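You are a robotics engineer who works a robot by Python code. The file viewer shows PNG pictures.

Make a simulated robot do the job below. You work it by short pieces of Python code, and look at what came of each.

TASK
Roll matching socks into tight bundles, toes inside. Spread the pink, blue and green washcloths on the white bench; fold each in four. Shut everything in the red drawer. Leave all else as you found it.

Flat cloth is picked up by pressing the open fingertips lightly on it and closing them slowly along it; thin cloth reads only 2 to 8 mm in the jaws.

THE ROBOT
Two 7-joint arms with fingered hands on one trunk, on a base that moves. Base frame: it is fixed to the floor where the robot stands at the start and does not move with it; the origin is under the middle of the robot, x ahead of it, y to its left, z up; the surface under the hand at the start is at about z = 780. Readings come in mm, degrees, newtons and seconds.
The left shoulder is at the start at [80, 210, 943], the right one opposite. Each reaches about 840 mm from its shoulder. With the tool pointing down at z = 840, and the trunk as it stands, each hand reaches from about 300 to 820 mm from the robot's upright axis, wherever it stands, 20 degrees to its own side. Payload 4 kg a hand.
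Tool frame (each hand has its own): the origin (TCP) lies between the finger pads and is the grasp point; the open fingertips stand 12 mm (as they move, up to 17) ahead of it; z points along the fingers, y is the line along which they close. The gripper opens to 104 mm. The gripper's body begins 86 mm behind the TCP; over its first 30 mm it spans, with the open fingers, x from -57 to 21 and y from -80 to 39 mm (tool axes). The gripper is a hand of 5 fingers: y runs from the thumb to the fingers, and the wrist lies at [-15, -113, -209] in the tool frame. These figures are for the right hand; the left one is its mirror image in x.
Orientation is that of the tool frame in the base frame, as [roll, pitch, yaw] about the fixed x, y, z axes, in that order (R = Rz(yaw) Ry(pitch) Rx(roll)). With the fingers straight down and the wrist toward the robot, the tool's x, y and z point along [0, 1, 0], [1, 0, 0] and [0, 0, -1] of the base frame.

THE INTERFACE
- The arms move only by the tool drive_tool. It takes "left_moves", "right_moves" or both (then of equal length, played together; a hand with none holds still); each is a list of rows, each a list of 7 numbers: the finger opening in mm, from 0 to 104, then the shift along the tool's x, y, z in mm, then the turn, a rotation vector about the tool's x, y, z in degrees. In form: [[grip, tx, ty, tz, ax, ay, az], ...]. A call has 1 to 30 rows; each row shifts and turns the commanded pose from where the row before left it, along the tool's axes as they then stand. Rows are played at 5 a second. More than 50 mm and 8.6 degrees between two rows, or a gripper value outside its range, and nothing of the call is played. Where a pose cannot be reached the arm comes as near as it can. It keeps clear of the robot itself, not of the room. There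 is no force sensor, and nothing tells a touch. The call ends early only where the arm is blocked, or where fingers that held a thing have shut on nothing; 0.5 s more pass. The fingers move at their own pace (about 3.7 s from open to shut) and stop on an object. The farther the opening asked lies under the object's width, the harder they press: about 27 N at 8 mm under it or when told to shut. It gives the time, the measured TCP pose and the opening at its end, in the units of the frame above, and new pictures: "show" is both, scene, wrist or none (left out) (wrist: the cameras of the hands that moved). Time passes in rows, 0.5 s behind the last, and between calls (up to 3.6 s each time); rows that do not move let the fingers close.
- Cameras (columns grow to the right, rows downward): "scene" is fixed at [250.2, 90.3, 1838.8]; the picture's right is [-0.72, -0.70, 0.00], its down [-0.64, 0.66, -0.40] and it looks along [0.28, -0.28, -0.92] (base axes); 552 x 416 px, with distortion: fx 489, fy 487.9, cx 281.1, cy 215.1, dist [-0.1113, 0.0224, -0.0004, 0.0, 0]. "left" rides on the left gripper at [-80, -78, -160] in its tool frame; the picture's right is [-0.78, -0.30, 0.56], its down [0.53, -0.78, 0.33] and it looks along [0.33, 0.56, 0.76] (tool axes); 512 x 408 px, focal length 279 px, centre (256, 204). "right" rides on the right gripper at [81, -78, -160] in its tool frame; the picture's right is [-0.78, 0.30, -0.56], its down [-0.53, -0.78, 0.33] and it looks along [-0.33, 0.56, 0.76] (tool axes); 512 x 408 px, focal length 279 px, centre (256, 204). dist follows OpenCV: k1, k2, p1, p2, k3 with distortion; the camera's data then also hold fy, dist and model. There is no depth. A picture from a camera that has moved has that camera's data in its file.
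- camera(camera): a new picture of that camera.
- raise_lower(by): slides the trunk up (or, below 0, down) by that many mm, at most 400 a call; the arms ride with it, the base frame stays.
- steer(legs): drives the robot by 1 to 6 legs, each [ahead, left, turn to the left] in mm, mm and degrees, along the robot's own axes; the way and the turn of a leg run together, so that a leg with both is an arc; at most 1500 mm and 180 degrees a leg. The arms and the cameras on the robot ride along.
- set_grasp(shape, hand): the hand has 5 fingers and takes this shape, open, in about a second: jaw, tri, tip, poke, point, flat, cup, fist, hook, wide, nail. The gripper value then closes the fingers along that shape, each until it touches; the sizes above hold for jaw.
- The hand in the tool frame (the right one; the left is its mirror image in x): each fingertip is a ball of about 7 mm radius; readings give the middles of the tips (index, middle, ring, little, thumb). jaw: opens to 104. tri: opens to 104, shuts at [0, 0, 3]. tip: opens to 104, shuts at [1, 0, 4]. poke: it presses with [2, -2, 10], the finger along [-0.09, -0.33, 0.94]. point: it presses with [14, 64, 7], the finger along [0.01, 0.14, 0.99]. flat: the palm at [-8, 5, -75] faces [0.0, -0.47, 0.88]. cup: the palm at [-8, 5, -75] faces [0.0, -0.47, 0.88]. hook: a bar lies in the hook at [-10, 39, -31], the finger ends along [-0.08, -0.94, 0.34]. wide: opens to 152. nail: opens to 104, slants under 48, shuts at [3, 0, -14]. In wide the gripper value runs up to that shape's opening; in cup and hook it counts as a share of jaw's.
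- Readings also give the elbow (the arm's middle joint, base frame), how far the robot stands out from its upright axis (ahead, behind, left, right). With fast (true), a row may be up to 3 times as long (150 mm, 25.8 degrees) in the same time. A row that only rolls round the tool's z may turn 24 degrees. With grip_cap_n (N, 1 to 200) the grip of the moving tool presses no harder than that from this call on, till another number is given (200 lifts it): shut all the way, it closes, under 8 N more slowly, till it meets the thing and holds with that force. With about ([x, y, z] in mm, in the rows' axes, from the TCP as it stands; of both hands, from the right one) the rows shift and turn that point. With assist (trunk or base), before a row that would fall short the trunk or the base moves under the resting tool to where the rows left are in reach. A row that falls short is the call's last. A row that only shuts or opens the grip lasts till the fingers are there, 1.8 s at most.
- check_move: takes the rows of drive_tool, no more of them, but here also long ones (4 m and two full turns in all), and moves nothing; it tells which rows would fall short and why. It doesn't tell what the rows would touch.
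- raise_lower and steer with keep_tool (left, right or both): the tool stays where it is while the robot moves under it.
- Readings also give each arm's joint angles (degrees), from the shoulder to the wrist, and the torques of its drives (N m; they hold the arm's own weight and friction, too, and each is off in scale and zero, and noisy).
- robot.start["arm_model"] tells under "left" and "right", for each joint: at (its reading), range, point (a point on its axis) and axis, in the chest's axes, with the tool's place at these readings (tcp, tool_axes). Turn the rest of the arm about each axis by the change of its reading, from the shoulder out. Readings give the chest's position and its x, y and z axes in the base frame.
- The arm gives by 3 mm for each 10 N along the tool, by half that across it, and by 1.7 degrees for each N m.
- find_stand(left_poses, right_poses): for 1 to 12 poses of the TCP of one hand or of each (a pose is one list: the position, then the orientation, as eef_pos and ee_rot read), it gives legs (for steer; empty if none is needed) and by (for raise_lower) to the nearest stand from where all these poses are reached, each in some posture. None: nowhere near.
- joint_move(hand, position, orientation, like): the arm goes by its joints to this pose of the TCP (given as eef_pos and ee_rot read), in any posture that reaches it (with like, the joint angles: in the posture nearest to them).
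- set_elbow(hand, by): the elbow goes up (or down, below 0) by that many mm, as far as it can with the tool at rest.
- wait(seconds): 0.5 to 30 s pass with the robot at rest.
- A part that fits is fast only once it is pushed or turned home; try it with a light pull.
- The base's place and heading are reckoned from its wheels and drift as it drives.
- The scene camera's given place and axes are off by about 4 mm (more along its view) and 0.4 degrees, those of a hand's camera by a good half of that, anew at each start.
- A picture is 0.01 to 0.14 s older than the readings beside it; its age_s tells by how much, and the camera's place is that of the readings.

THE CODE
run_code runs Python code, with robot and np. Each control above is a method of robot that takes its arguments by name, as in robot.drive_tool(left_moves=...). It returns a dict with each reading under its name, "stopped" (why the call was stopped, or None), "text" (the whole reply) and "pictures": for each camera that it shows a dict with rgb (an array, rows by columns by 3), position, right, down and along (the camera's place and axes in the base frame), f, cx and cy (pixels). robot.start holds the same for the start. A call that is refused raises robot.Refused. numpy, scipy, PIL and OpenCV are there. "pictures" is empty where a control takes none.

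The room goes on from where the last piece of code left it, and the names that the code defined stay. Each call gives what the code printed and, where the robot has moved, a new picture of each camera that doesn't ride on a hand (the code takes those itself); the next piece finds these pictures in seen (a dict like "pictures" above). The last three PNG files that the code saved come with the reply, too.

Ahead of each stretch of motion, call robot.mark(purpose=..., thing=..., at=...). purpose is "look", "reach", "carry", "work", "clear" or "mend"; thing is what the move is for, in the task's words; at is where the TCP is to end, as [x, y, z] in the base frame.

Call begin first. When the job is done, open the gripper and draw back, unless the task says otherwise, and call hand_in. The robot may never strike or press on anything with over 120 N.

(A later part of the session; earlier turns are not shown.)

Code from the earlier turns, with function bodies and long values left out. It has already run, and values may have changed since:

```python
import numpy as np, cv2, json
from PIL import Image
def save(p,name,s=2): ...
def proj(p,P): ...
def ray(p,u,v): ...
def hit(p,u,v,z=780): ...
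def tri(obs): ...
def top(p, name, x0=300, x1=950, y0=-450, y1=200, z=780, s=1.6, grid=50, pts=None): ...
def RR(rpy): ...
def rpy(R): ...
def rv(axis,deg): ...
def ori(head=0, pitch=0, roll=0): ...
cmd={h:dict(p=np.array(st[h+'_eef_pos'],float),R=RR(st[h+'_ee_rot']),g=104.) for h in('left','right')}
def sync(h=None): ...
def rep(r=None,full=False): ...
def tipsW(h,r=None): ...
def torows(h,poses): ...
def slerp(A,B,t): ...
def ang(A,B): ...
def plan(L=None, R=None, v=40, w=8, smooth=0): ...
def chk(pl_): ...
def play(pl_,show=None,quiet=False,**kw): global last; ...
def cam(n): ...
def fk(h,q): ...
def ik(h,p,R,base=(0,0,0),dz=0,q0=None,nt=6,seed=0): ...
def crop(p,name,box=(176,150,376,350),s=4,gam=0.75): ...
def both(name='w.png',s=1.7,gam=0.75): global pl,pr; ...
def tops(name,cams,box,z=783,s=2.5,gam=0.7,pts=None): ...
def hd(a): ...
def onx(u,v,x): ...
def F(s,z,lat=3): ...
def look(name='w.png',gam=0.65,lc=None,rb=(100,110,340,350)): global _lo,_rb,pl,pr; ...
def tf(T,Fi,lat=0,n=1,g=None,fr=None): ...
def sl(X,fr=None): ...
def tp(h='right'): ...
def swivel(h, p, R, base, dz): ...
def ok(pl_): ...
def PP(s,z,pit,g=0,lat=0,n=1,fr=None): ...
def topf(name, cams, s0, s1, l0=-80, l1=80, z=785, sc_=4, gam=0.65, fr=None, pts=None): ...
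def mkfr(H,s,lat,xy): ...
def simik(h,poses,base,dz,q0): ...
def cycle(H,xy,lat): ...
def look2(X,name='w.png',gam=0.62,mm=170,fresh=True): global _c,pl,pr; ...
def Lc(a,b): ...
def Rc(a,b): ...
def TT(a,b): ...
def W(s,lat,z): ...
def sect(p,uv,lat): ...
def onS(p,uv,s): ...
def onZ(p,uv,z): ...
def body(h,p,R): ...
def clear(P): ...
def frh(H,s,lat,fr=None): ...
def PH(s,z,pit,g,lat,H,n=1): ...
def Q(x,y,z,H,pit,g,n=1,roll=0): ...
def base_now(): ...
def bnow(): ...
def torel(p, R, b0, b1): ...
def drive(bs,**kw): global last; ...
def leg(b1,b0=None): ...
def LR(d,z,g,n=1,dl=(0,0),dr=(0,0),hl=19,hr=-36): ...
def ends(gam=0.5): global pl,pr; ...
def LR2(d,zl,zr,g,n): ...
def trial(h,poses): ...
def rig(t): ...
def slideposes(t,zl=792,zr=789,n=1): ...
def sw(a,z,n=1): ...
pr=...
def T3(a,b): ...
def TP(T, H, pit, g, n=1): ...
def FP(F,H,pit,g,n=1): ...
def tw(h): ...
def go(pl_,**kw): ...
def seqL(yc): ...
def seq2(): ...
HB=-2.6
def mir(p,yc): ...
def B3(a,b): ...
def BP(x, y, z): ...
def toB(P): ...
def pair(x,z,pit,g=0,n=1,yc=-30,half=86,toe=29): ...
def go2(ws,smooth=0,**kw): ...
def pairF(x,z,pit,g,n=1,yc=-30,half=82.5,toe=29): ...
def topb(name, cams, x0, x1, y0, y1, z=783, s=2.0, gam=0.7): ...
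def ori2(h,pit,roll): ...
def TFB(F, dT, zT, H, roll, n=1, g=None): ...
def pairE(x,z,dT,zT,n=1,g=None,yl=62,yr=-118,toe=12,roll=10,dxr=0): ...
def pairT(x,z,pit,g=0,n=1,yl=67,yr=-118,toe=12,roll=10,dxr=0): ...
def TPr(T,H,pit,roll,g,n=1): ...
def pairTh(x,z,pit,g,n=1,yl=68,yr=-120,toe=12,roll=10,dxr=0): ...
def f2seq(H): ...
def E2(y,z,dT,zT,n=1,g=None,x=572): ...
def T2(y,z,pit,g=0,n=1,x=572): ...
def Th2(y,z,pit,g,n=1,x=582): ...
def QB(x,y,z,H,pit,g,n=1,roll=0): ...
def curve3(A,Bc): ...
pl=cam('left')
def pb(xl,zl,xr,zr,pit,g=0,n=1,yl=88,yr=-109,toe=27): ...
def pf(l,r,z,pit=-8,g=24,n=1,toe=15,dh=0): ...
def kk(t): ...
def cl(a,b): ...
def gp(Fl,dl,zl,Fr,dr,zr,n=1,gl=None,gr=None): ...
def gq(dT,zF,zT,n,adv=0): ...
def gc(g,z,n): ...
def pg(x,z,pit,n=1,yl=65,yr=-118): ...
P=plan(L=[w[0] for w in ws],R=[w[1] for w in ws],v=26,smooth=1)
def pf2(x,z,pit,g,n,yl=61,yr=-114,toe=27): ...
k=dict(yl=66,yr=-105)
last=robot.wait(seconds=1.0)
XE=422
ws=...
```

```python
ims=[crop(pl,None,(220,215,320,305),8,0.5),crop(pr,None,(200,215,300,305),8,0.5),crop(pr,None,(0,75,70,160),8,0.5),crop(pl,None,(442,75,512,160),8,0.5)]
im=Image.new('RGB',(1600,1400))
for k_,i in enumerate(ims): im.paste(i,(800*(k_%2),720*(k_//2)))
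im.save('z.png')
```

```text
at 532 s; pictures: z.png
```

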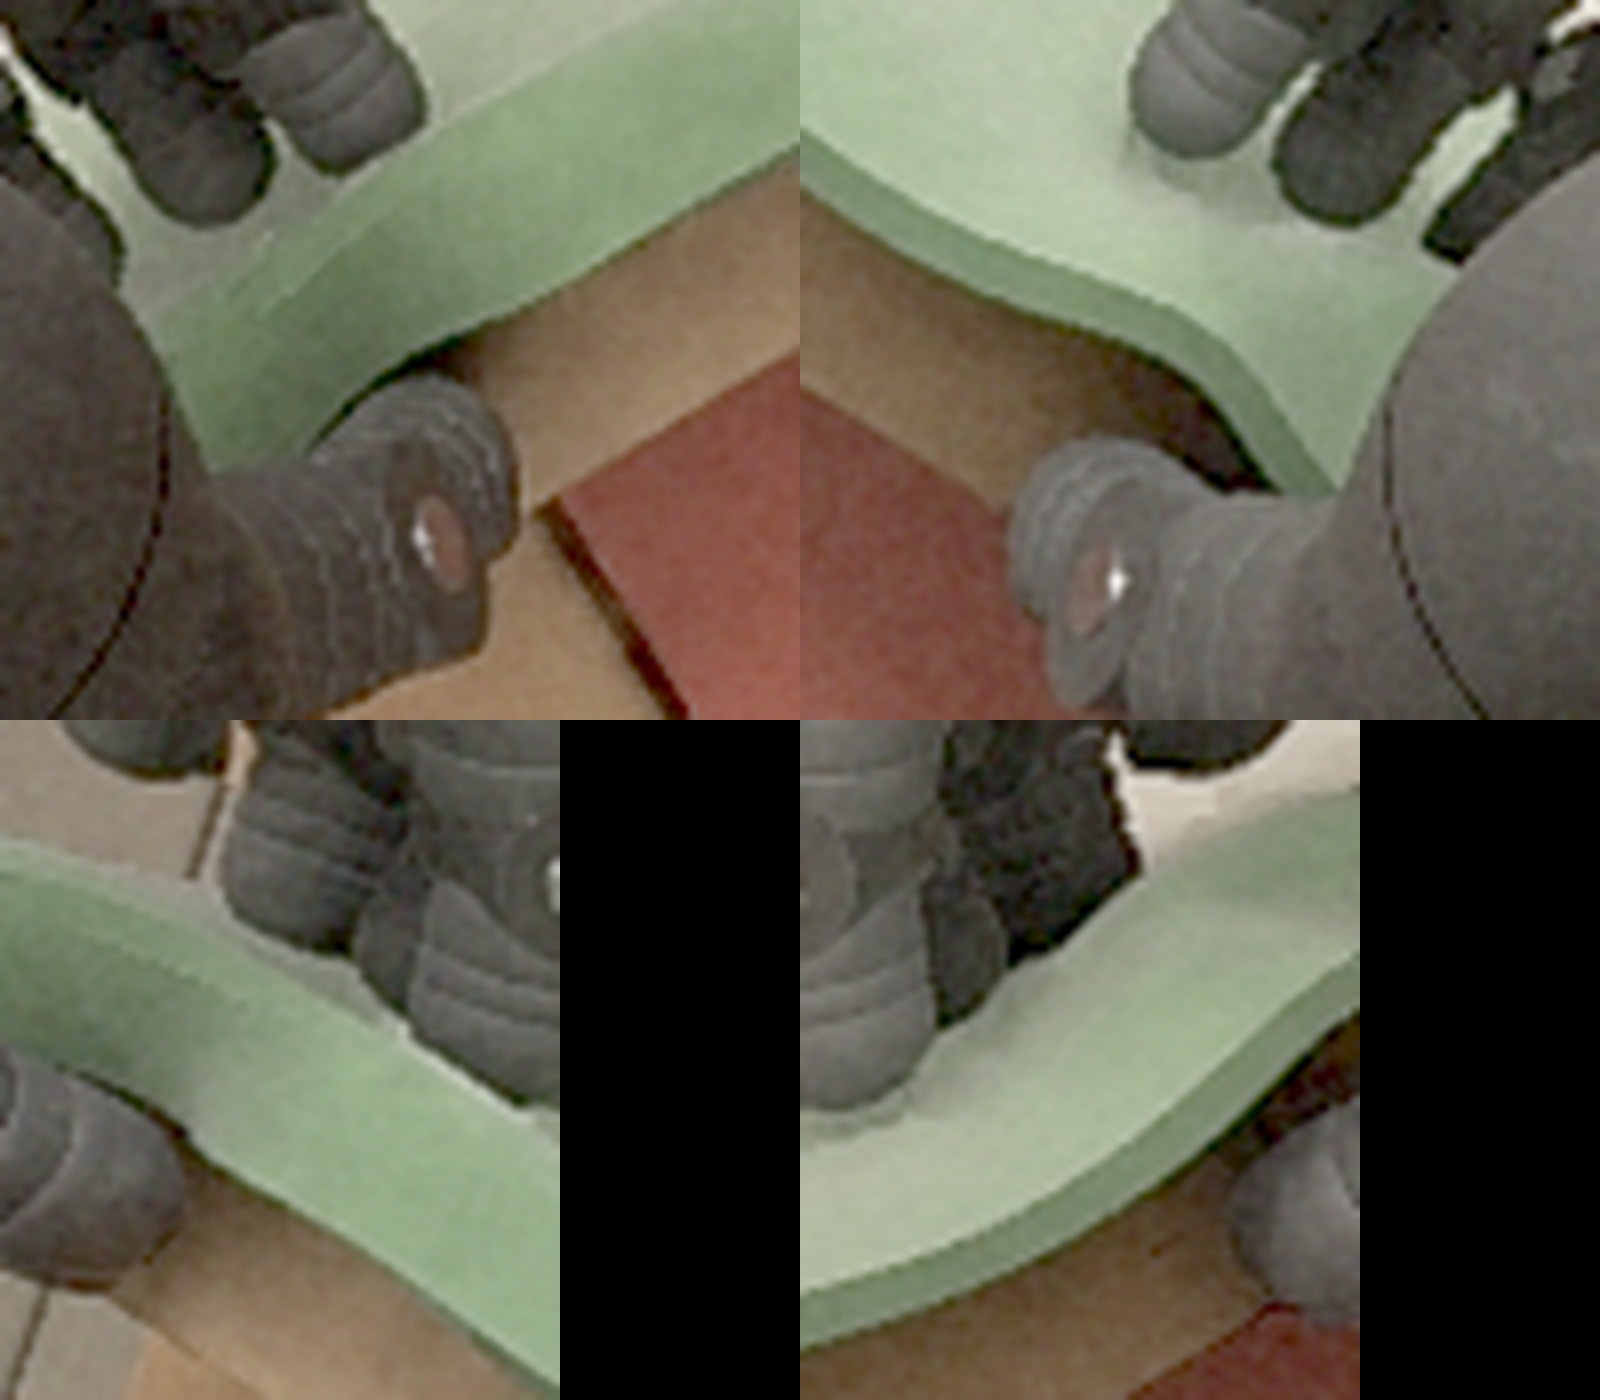

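```python
A=[(340,415),(380,378),(430,350),(500,318),(560,288),(640,240)]
Bc=np.array([(0,1045),(100,1088),(190,1135),(280,1198),(380,1262),(470,1330),(550,1395)],float)
t=np.linspace(0,len(Bc)-1,60); Bi=np.stack([np.interp(t,np.arange(len(Bc)),Bc[:,k_]) for k_ in(0,1)],1)
for a in A:
    r=[tri([(pl,220+a[0]/8-.5,215+a[1]/8-.5),(pr,b[0]/8-.5,75+(b[1]-720)/8-.5)]) for b in Bi]; e=np.array([np.abs(x[1]).max() for x in r])
    i=e.argmin(); print(a,np.round(Bi[i]),np.round(toB(r[i][0]),1),np.round(e[i],1),'range',[np.round(toB(r[j][0])).tolist() for j in np.where(e<1.0)[0][[0,-1]]] if (e<1).any() else None)
T=tipsW('left')[4]; print(toB(T),[(np.array(proj(pl,T))+.5-[220,215])*8,(np.array(proj(pr,T))+.5-[0,75])*8+[0,720]])
# bench front top edge seen by both
print(toB(hit(pl,700/1.7,290/1.7,780)))
```

```text
(340, 415) [ 184. 1132.] [405.2  74.2 772.1] 1.4 range None
(380, 378) [ 184. 1132.] [400.   69.2 775. ] 2.0 range None
(430, 350) [ 193. 1137.] [395.5  64.2 776.9] 1.9 range None
(500, 318) [ 184. 1132.] [387.6  57.8 780. ] 1.5 range None
(560, 288) [ 175. 1127.] [381.2  52.7 782.7] 1.3 range None
(640, 240) [ 184. 1132.] [375.   46.1 785.5] 1.3 range None
[391.8  72.6 768.2] [array([411.7, 520.3]), array([  42.8, 1160.5])]
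[396.2 -44.7 780. ]
at 532 s; pictures: none, as the robot has not moved
```

```python
k=dict(yl=66,yr=-105)
XE=414
ws=[pairE(XE+4,791.3,31,758,2,**k),pairE(XE,791.3,26.5,758,2,**k),pairE(XE,791.3,26.5,770,3,**k),pairE(XE,791.3,27,779,2,**k)]
go2(ws); rep(); both()
print([np.round(toB(t)) for t in tipsW('left')],[np.round(toB(t)) for t in tipsW('right')])
```

```text
rows 9 clear 89
   left tips [[415, 41, 793], [423, 57, 791], [424, 75, 790], [425, 92, 798], [393, 52, 781]] gap 19.2 err [-0. -0.  0.] q [-84, 74, 106, 128, -5, -68, -72] elb [23.0, -69.0, 922.0] t 534.6
   right tips [[404, -119, 792], [413, -134, 791], [415, -151, 793], [409, -169, 797], [385, -127, 781]] gap 14.0 err [-0.5 -0.   0.6] q [68, 76, -106, 129, 11, -47, 79] elb [83.0, -480.0, 930.0] t 534.6
t 534.6 stopped None base [-64.9, 21.2, -3.2] chest [-63.5, 15.0, 997.0]
  left [402.7  51.4 788.2] err [-0. -0.  0.] aerr [-0.3 -0.1 -0. ] gap 19.2 q [-84, 74, 106, 128, -5, -68, -72] elb [23.0, -69.0, 922.0]
  right [ 394.1 -126.7  788.8] err [-0.5 -0.   0.6] aerr [-0.2 -0.2  0.2] gap 14.0 q [68, 76, -106, 129, 11, -47, 79] elb [83.0, -480.0, 930.0]
[array([412.,  60., 793.]), array([420.,  76., 791.]), array([420.,  94., 790.]), array([420., 111., 798.]), array([391.,  70., 781.])] [array([ 409., -101.,  792.]), array([ 419., -115.,  791.]), array([ 422., -132.,  793.]), array([ 417., -150.,  797.]), array([ 390., -109.,  781.])]
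at 535 s; pictures: scene, w.png
```

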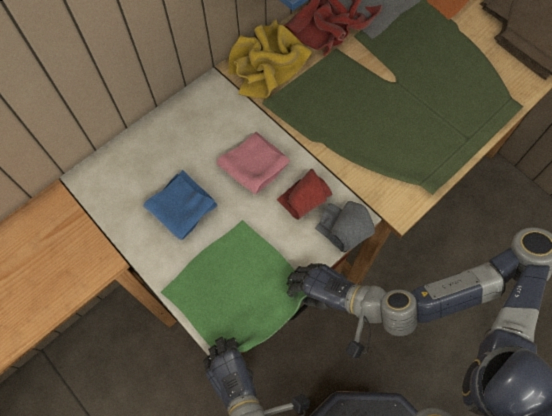

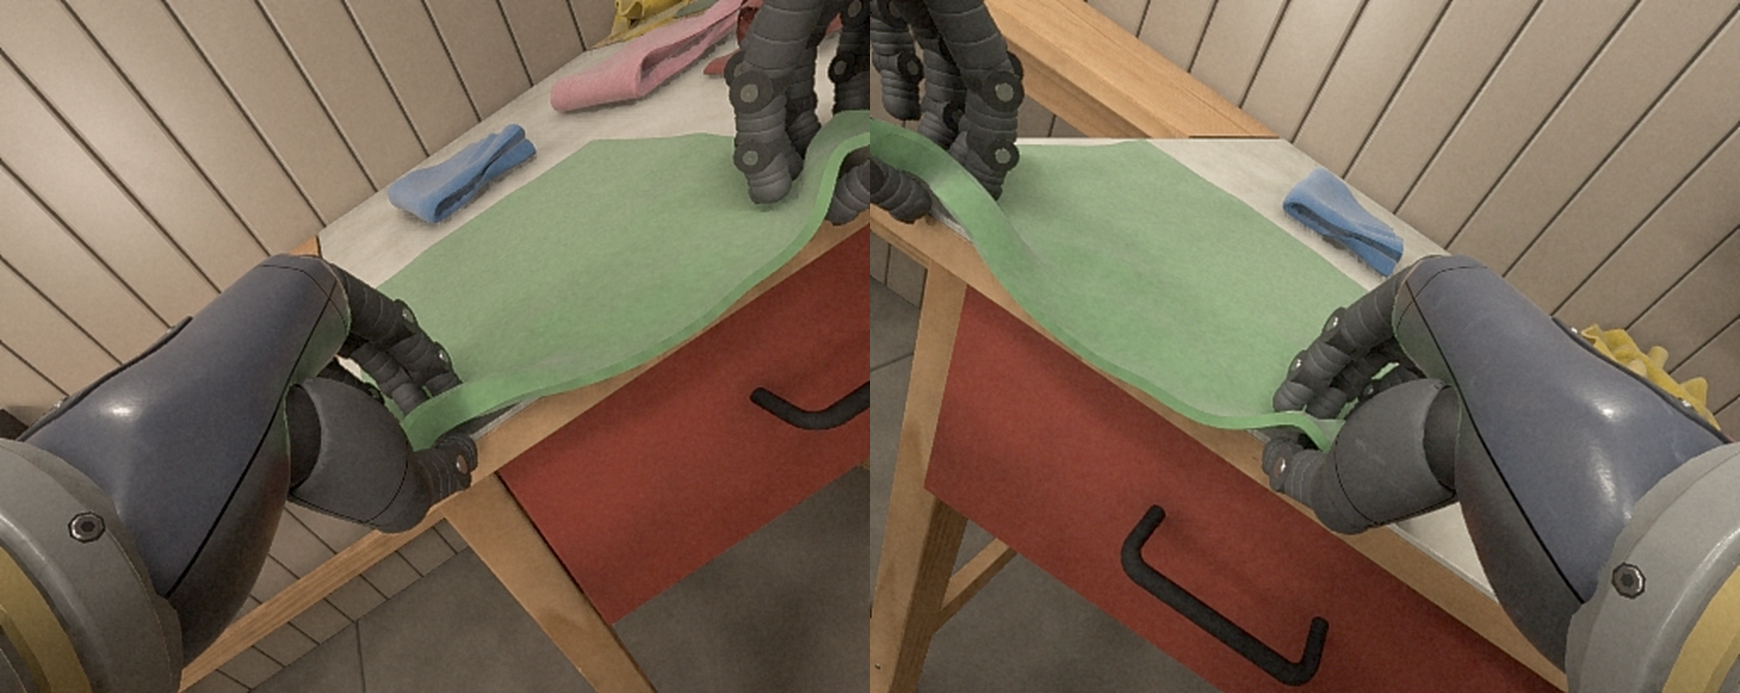

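```python
go2([pairE(XE,791.3,27,792,3,**k),pairE(XE,791.3,22,794,2,**k),pairE(XE,791.3,16,794,3,g=0,**k),((None,None,0,1),(None,None,0,1))])
print([np.round(toB(cmd[h]['p'])) for h in('left','right')])
print(last['left_finger_gap'],last['right_finger_gap'])
robot.mark(purpose='work',thing='green washcloth',at=BP(578,68,812).tolist())
def kk(t): return dict(yl=69+1*t,yr=-107+0*t)
ws=[pairT(411,812,-2,n=2,**kk(0)),pairT(428,844,-5,n=2,**kk(.2)),pairT(464,870,-9,n=2,**kk(.4)),pairT(503,874,-12,n=2,**kk(.6)),pairT(542,851,-15,n=2,**kk(.8)),pairT(569,824,-15,n=2,**kk(1)),pairT(577,812,-13,n=2,dxr=3,**kk(1))]
go2(ws,smooth=1); rep(); both()
topb('t.png',[pl,pr,cam('scene')],400,700,-220,170,z=784,s=1.5)
```

```text
rows 10 clear 51
   left tips [[421, 40, 793], [423, 57, 790], [425, 73, 790], [432, 89, 799], [406, 49, 796]] gap 9.6 err [ 0.9 -0.1  0.2] q [-69, 90, 88, 108, -60, -79, -50] elb [102.0, -69.0, 999.0] t 537.1
   right tips [[409, -118, 793], [413, -134, 791], [411, -152, 791], [418, -168, 800], [396, -127, 796]] gap 7.6 err [-0.4  0.   0.2] q [51, 99, -94, 110, 77, -56, 58] elb [163.0, -448.0, 1047.0] t 537.1
[array([407.,  68., 796.]), array([ 407., -107.,  796.])]
9.6 7.6
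rows 14 clear 39
   left tips [[588, 35, 805], [591, 52, 802], [591, 68, 805], [599, 84, 813], [574, 45, 810]] gap 5.3 err [ 0.7  0.4 -1.3] q [-37, 92, 83, 55, -68, -79, -26] elb [244.0, 15.0, 1002.0] t 540.8
   right tips [[582, -124, 807], [583, -142, 806], [582, -159, 806], [589, -175, 815], [568, -133, 811]] gap 4.8 err [0.1 0.2 0.1] q [24, 93, -85, 55, 89, -70, 23] elb [262.0, -352.0, 1008.0] t 540.8
t 540.8 stopped None base [-65.0, 21.2, -3.2] chest [-61.2, 15.4, 995.9]
  left [580.3  44.2 810.7] err [ 0.7  0.4 -1.3] aerr [-0.3 -0.  -0.2] gap 5.3 q [-37, 92, 83, 55, -68, -79, -26] elb [244.0, 15.0, 1002.0]
  right [ 574.6 -133.   812.1] err [0.1 0.2 0.1] aerr [ 0.1 -0.1  0.1] gap 4.8 q [24, 93, -85, 55, 89, -70, 23] elb [262.0, -352.0, 1008.0]
at 541 s; pictures: scene, w.png, t.png
```

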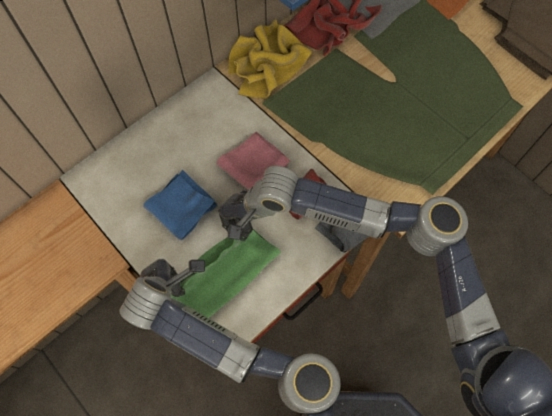

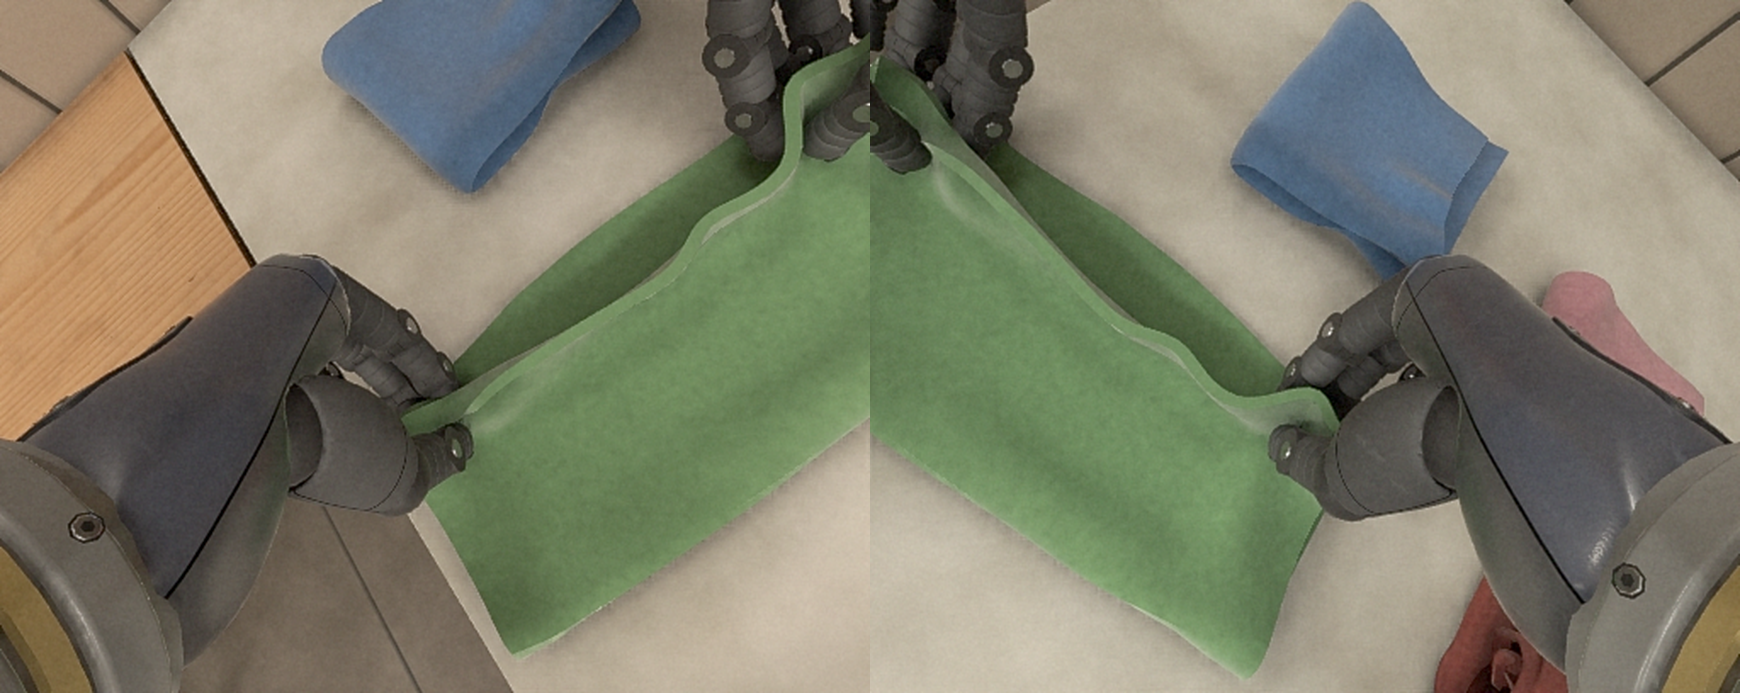

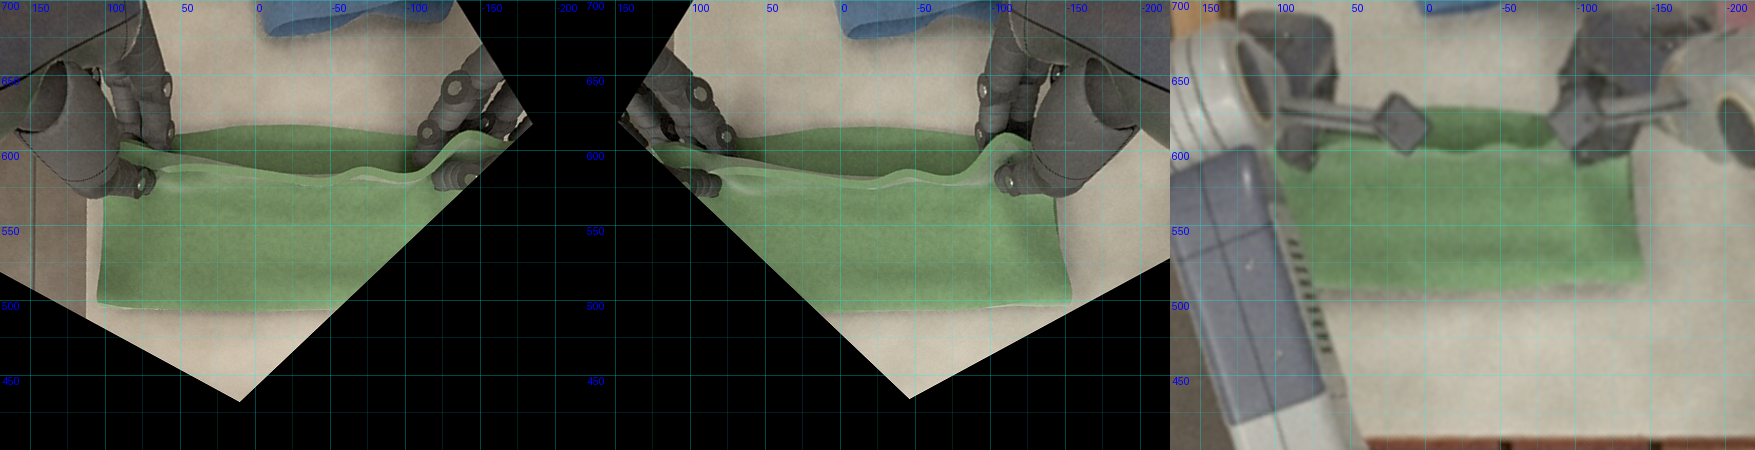

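```python
k=dict(yl=72,yr=-108,dxr=2)
ws=[pairTh(572,799,0,0,2,**k),pairTh(572,795,10,18,4,**k),pairTh(572,795,14,48,6,**k)]
go2(ws); rep(); both()
topb('t.png',[pl,pr,cam('scene')],400,700,-220,170,z=788,s=1.5)
```

```text
rows 12 clear 51
   left tips [[633, 26, 810], [637, 42, 808], [643, 58, 809], [646, 75, 817], [571, 48, 795]] gap 51.1 err [0.4 0.6 0.5] q [-48, 86, 89, 77, -41, -61, -51] elb [201.0, -22.0, 975.0] t 543.7
   right tips [[628, -118, 811], [631, -135, 807], [635, -151, 808], [636, -168, 818], [563, -134, 795]] gap 50.2 err [-0.1 -0.1  0.3] q [37, 87, -90, 78, 65, -41, 41] elb [222.0, -404.0, 981.0] t 543.7
t 543.7 stopped None base [-65.0, 21.2, -3.2] chest [-61.9, 15.2, 996.3]
  left [604.1  39.5 805.8] err [0.4 0.6 0.5] aerr [-0.1  0.1  0. ] gap 51.1 q [-48, 86, 89, 77, -41, -61, -51] elb [201.0, -22.0, 975.0]
  right [ 598.  -129.6  805.6] err [-0.1 -0.1  0.3] aerr [-0.2 -0.   0.1] gap 50.2 q [37, 87, -90, 78, 65, -41, 41] elb [222.0, -404.0, 981.0]
at 544 s; pictures: scene, w.png, t.png
```

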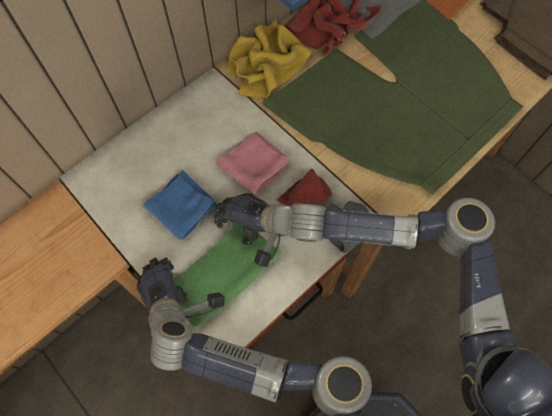

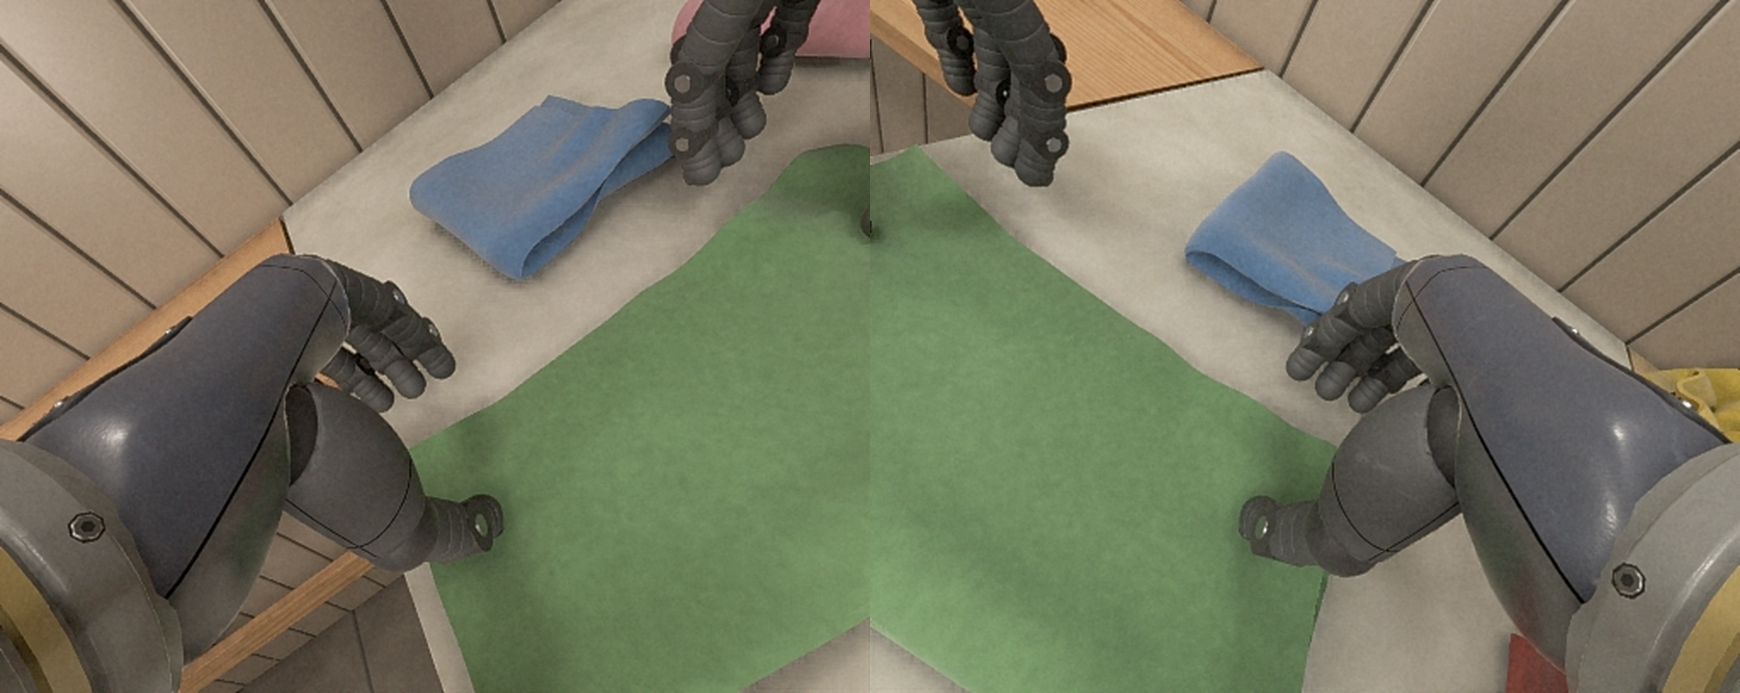

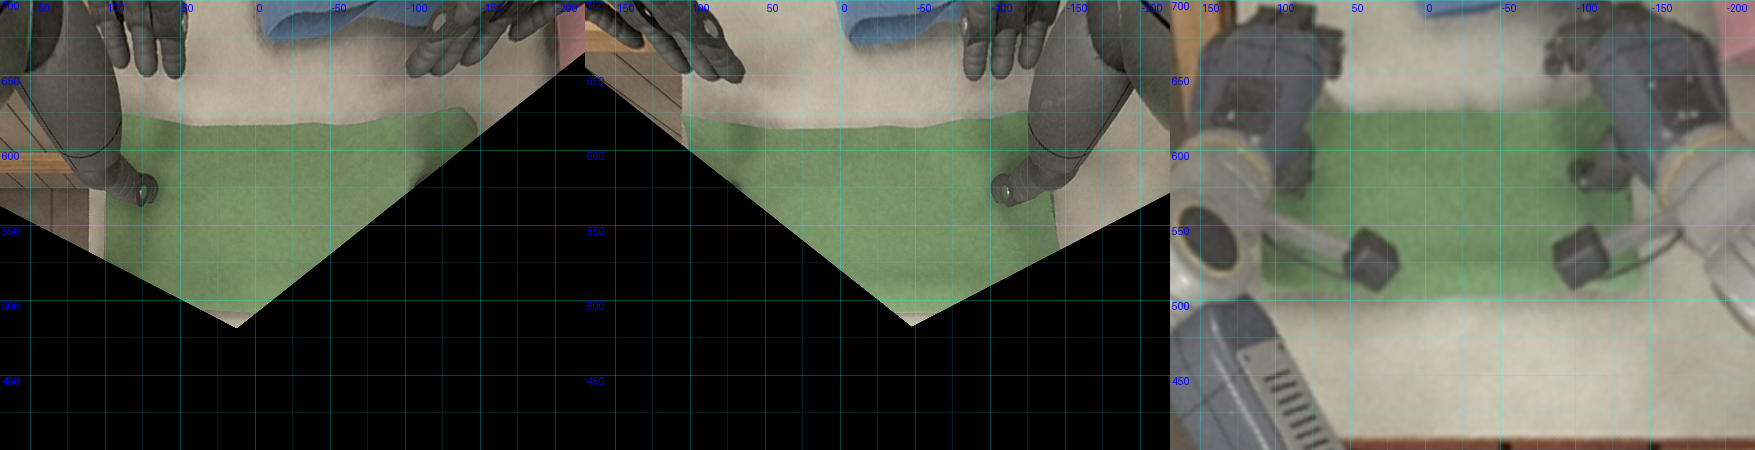

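```python
robot.mark(purpose='reach',thing='green washcloth',at=BP(556,90,815).tolist())
a=pairTh(570,826,14,48,2,**k)
Ls=[a[0],(BP(577,82,850),ori(HB-50,5,-3),46),E2(62,815,60,815,x=557)]
Rs=[a[1],(BP(580,-215,868),ori(HB+14,12,6),44),(BP(545,-290,880),ori(HB+15,10,3),44)]
P=plan(L=Ls,R=Rs,smooth=1); print(clear(P)); assert min(clear(P))>8
go(P); rep(); both()
topb('t.png',[pl,pr,cam('scene')],430,720,-220,170,z=788,s=1.5)
```

```text
[67, 74, 102, 136, 170, 204, 225, 239, 252, 265, 279, 293]
   left tips [[554, 37, 813], [570, 37, 815], [588, 36, 821], [602, 34, 833], [559, 97, 813]] gap 45.8 err [ 0.7  0.8 -1.2] q [-25, 90, 81, 49, -45, -104, -105] elb [281.0, 62.0, 991.0] t 546.6
   right tips [[558, -302, 881], [563, -319, 880], [567, -335, 883], [570, -351, 895], [503, -321, 871]] gap 43.4 err [ 0.   0.1 -0.7] q [62, 93, -80, 82, 90, -54, 6] elb [113.0, -477.0, 1011.0] t 546.6
t 546.6 stopped None base [-65.0, 21.2, -3.2] chest [-61.8, 15.1, 996.7]
  left [559.4  67.  817. ] err [ 0.7  0.8 -1.2] aerr [-0.2  0.1 -0.1] gap 45.8 q [-25, 90, 81, 49, -45, -104, -105] elb [281.0, 62.0, 991.0]
  right [ 531.3 -314.3  879.3] err [ 0.   0.1 -0.7] aerr [-0.2 -0.2  0.1] gap 43.4 q [62, 93, -80, 82, 90, -54, 6] elb [113.0, -477.0, 1011.0]
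at 547 s; pictures: scene, w.png, t.png
```

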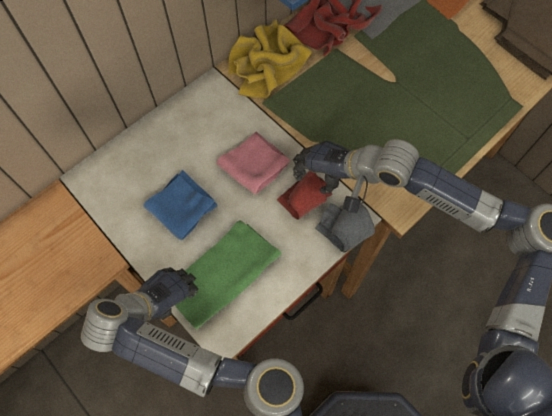

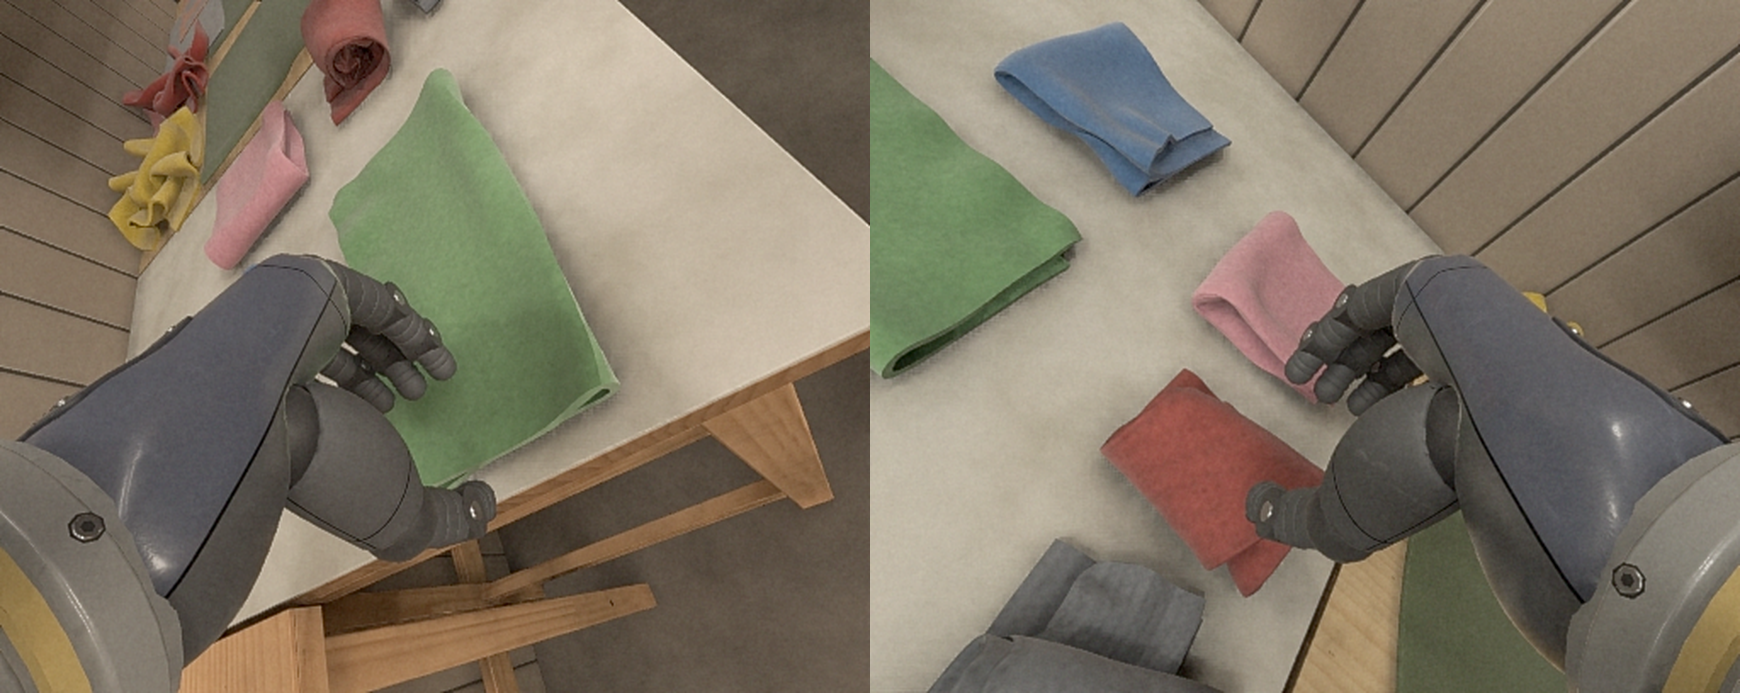

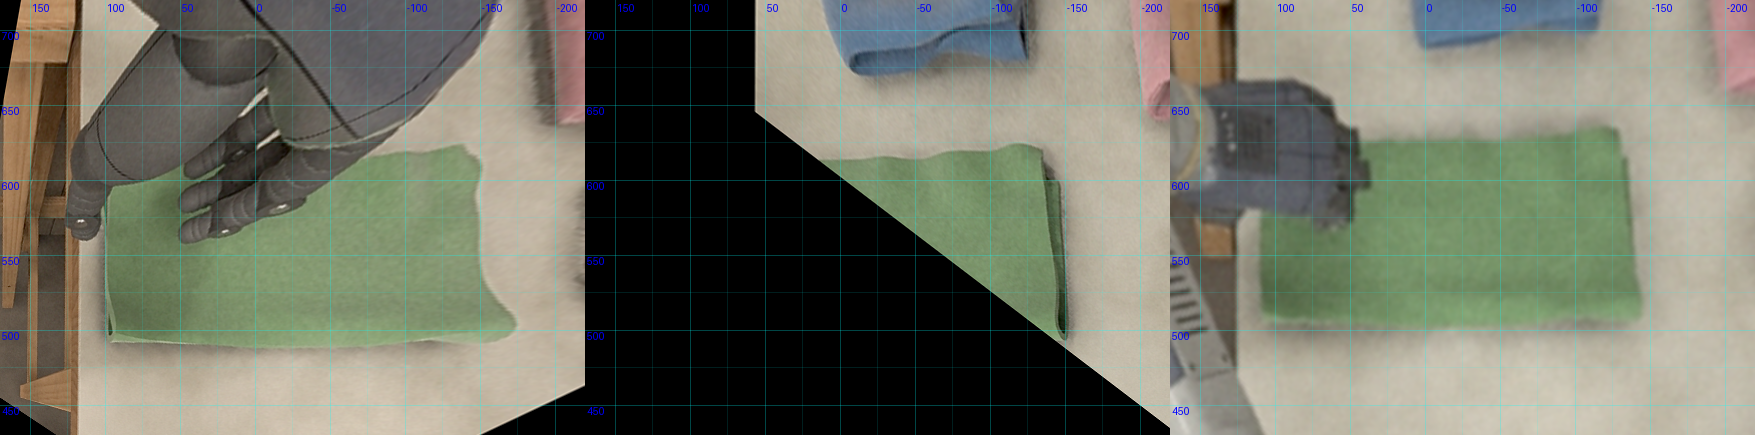

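```python
X2=555
Ls=[E2(51,793.5,60,802,3,x=X2),E2(84,793.5,60,797,4,x=X2),E2(101,793.5,60,772,3,x=X2),E2(101,793.5,47,761,2,x=X2),E2(101,793.5,26.5,762,3,x=X2)]
P=plan(L=Ls); go(P); rep(); both()
topb('t.png',[pr,cam('scene')],430,720,-220,170,z=788,s=1.5)
print([np.round(toB(t)) for t in tipsW('left')])
```

```text
left tips [[553, 76, 792], [571, 77, 795], [587, 81, 796], [601, 92, 806], [560, 102, 762]] gap 26.8 err [ 0.6  0.4 -0.3] q [-2, 77, 109, 33, -19, -112, -117] elb [317.0, 177.0, 934.0] t 550.2
t 550.2 stopped None base [-65.0, 21.2, -3.2] chest [-61.7, 15.4, 994.9]
  left [559.2  91.6 779.8] err [ 0.6  0.4 -0.3] aerr [-0.3 -0.   0.1] gap 26.8 q [-2, 77, 109, 33, -19, -112, -117] elb [317.0, 177.0, 934.0]
  right [ 531.4 -314.1  879.4] err [ 0.1  0.3 -0.6] aerr [-0.1 -0.1  0.1] gap 43.4 q [62, 94, -79, 82, 90, -54, 6] elb [114.0, -477.0, 1010.0]
[array([549., 101., 792.]), array([567., 103., 795.]), array([582., 108., 796.]), array([596., 119., 806.]), array([554., 127., 762.])]
at 551 s; pictures: scene, w.png, t.png
```

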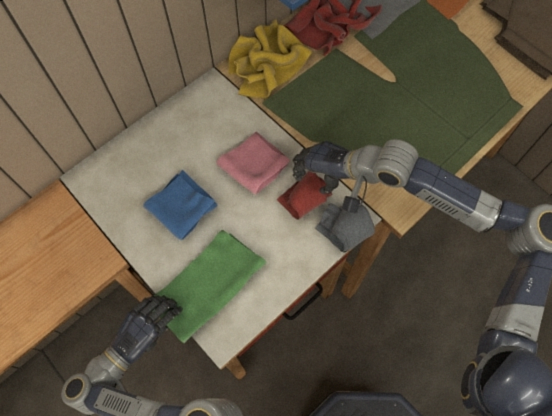

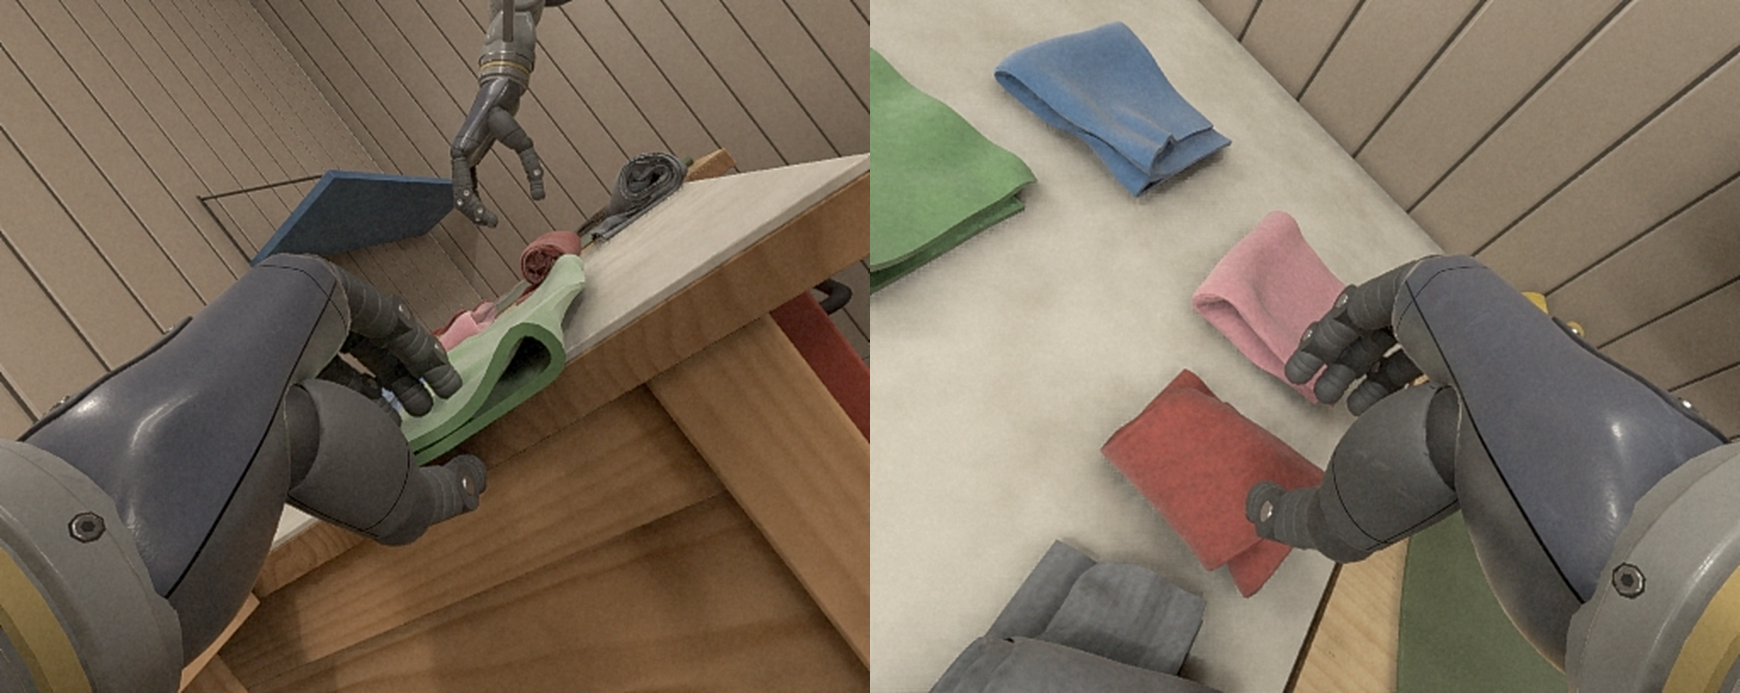

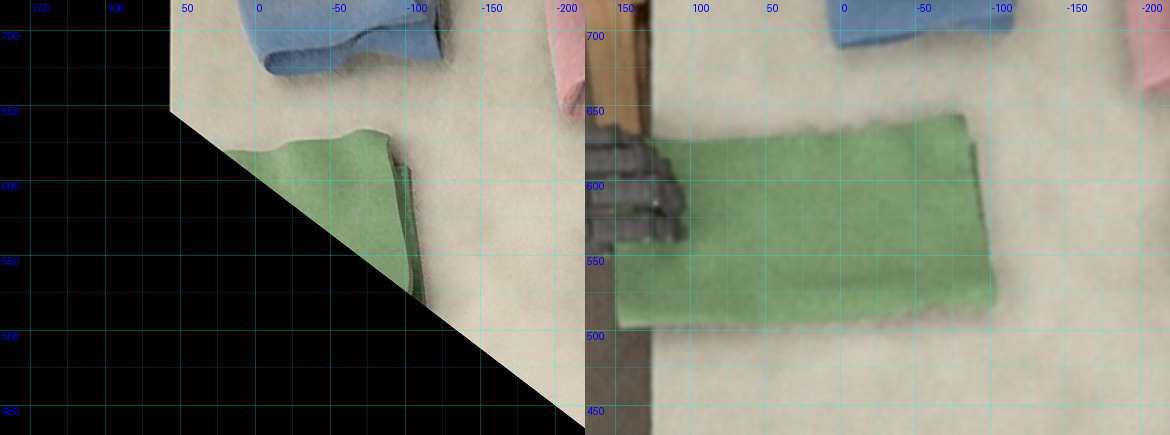

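```python
go(plan(L=[E2(101,793.5,26,778,3,x=X2),E2(101,793.5,27,794,3,x=X2),E2(101,793.5,22,797,2,x=X2),E2(101,793.5,18,797,2,g=0,x=X2),(None,None,0,1)]))
print(toB(cmd['left']['p']),last['left_finger_gap']); both('g.png')
assert last['left_finger_gap']>3
robot.mark(purpose='work',thing='green washcloth',at=BP(563,-81,818).tolist())
Ls=[T2(105,815,-5,n=2,x=555),T2(85,848,-7,n=2,x=556),T2(46,876,-9,n=2,x=557),T2(0,882,-11,n=2,x=559),T2(-43,860,-12,n=2,x=561),T2(-70,833,-12,n=2,x=563),T2(-80,819,-10,n=2,x=564)]
P=plan(L=Ls,smooth=1); print(clear(P)); go(P); rep(); both()
topb('t.png',[pl,pr,cam('scene')],430,720,-200,130,z=790,s=1.6)
```

```text
left tips [[554, 73, 794], [571, 74, 796], [587, 76, 800], [601, 72, 814], [559, 93, 799]] gap 14.0 err [1.  0.6 0.6] q [-26, 87, 76, 49, -48, -102, -105] elb [278.0, 59.0, 976.0] t 553.2
[554.2 109.1 798.3] 14.0
[306, 301, 290, 275, 256, 234, 211, 187, 166, 148, 135, 127, 123, 121]
   left tips [[556, -115, 814], [572, -116, 815], [589, -113, 820], [603, -118, 832], [560, -98, 819]] gap 11.0 err [ 1.3 -0.2 -0.1] q [-31, 93, 74, 18, -51, -85, -74] elb [265.0, 39.0, 1004.0] t 556.6
t 556.6 stopped None base [-65.0, 21.2, -3.2] chest [-61.6, 14.6, 995.7]
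  left [ 561.1 -105.7  818.9] err [ 1.3 -0.2 -0.1] aerr [-0.1  0.2  0.1] gap 11.0 q [-31, 93, 74, 18, -51, -85, -74] elb [265.0, 39.0, 1004.0]
  right [ 531.5 -314.2  879.3] err [ 0.2  0.2 -0.7] aerr [-0.1 -0.1  0.1] gap 43.4 q [62, 94, -80, 82, 90, -54, 6] elb [114.0, -477.0, 1011.0]
at 557 s; pictures: scene, g.png, w.png, t.png
```

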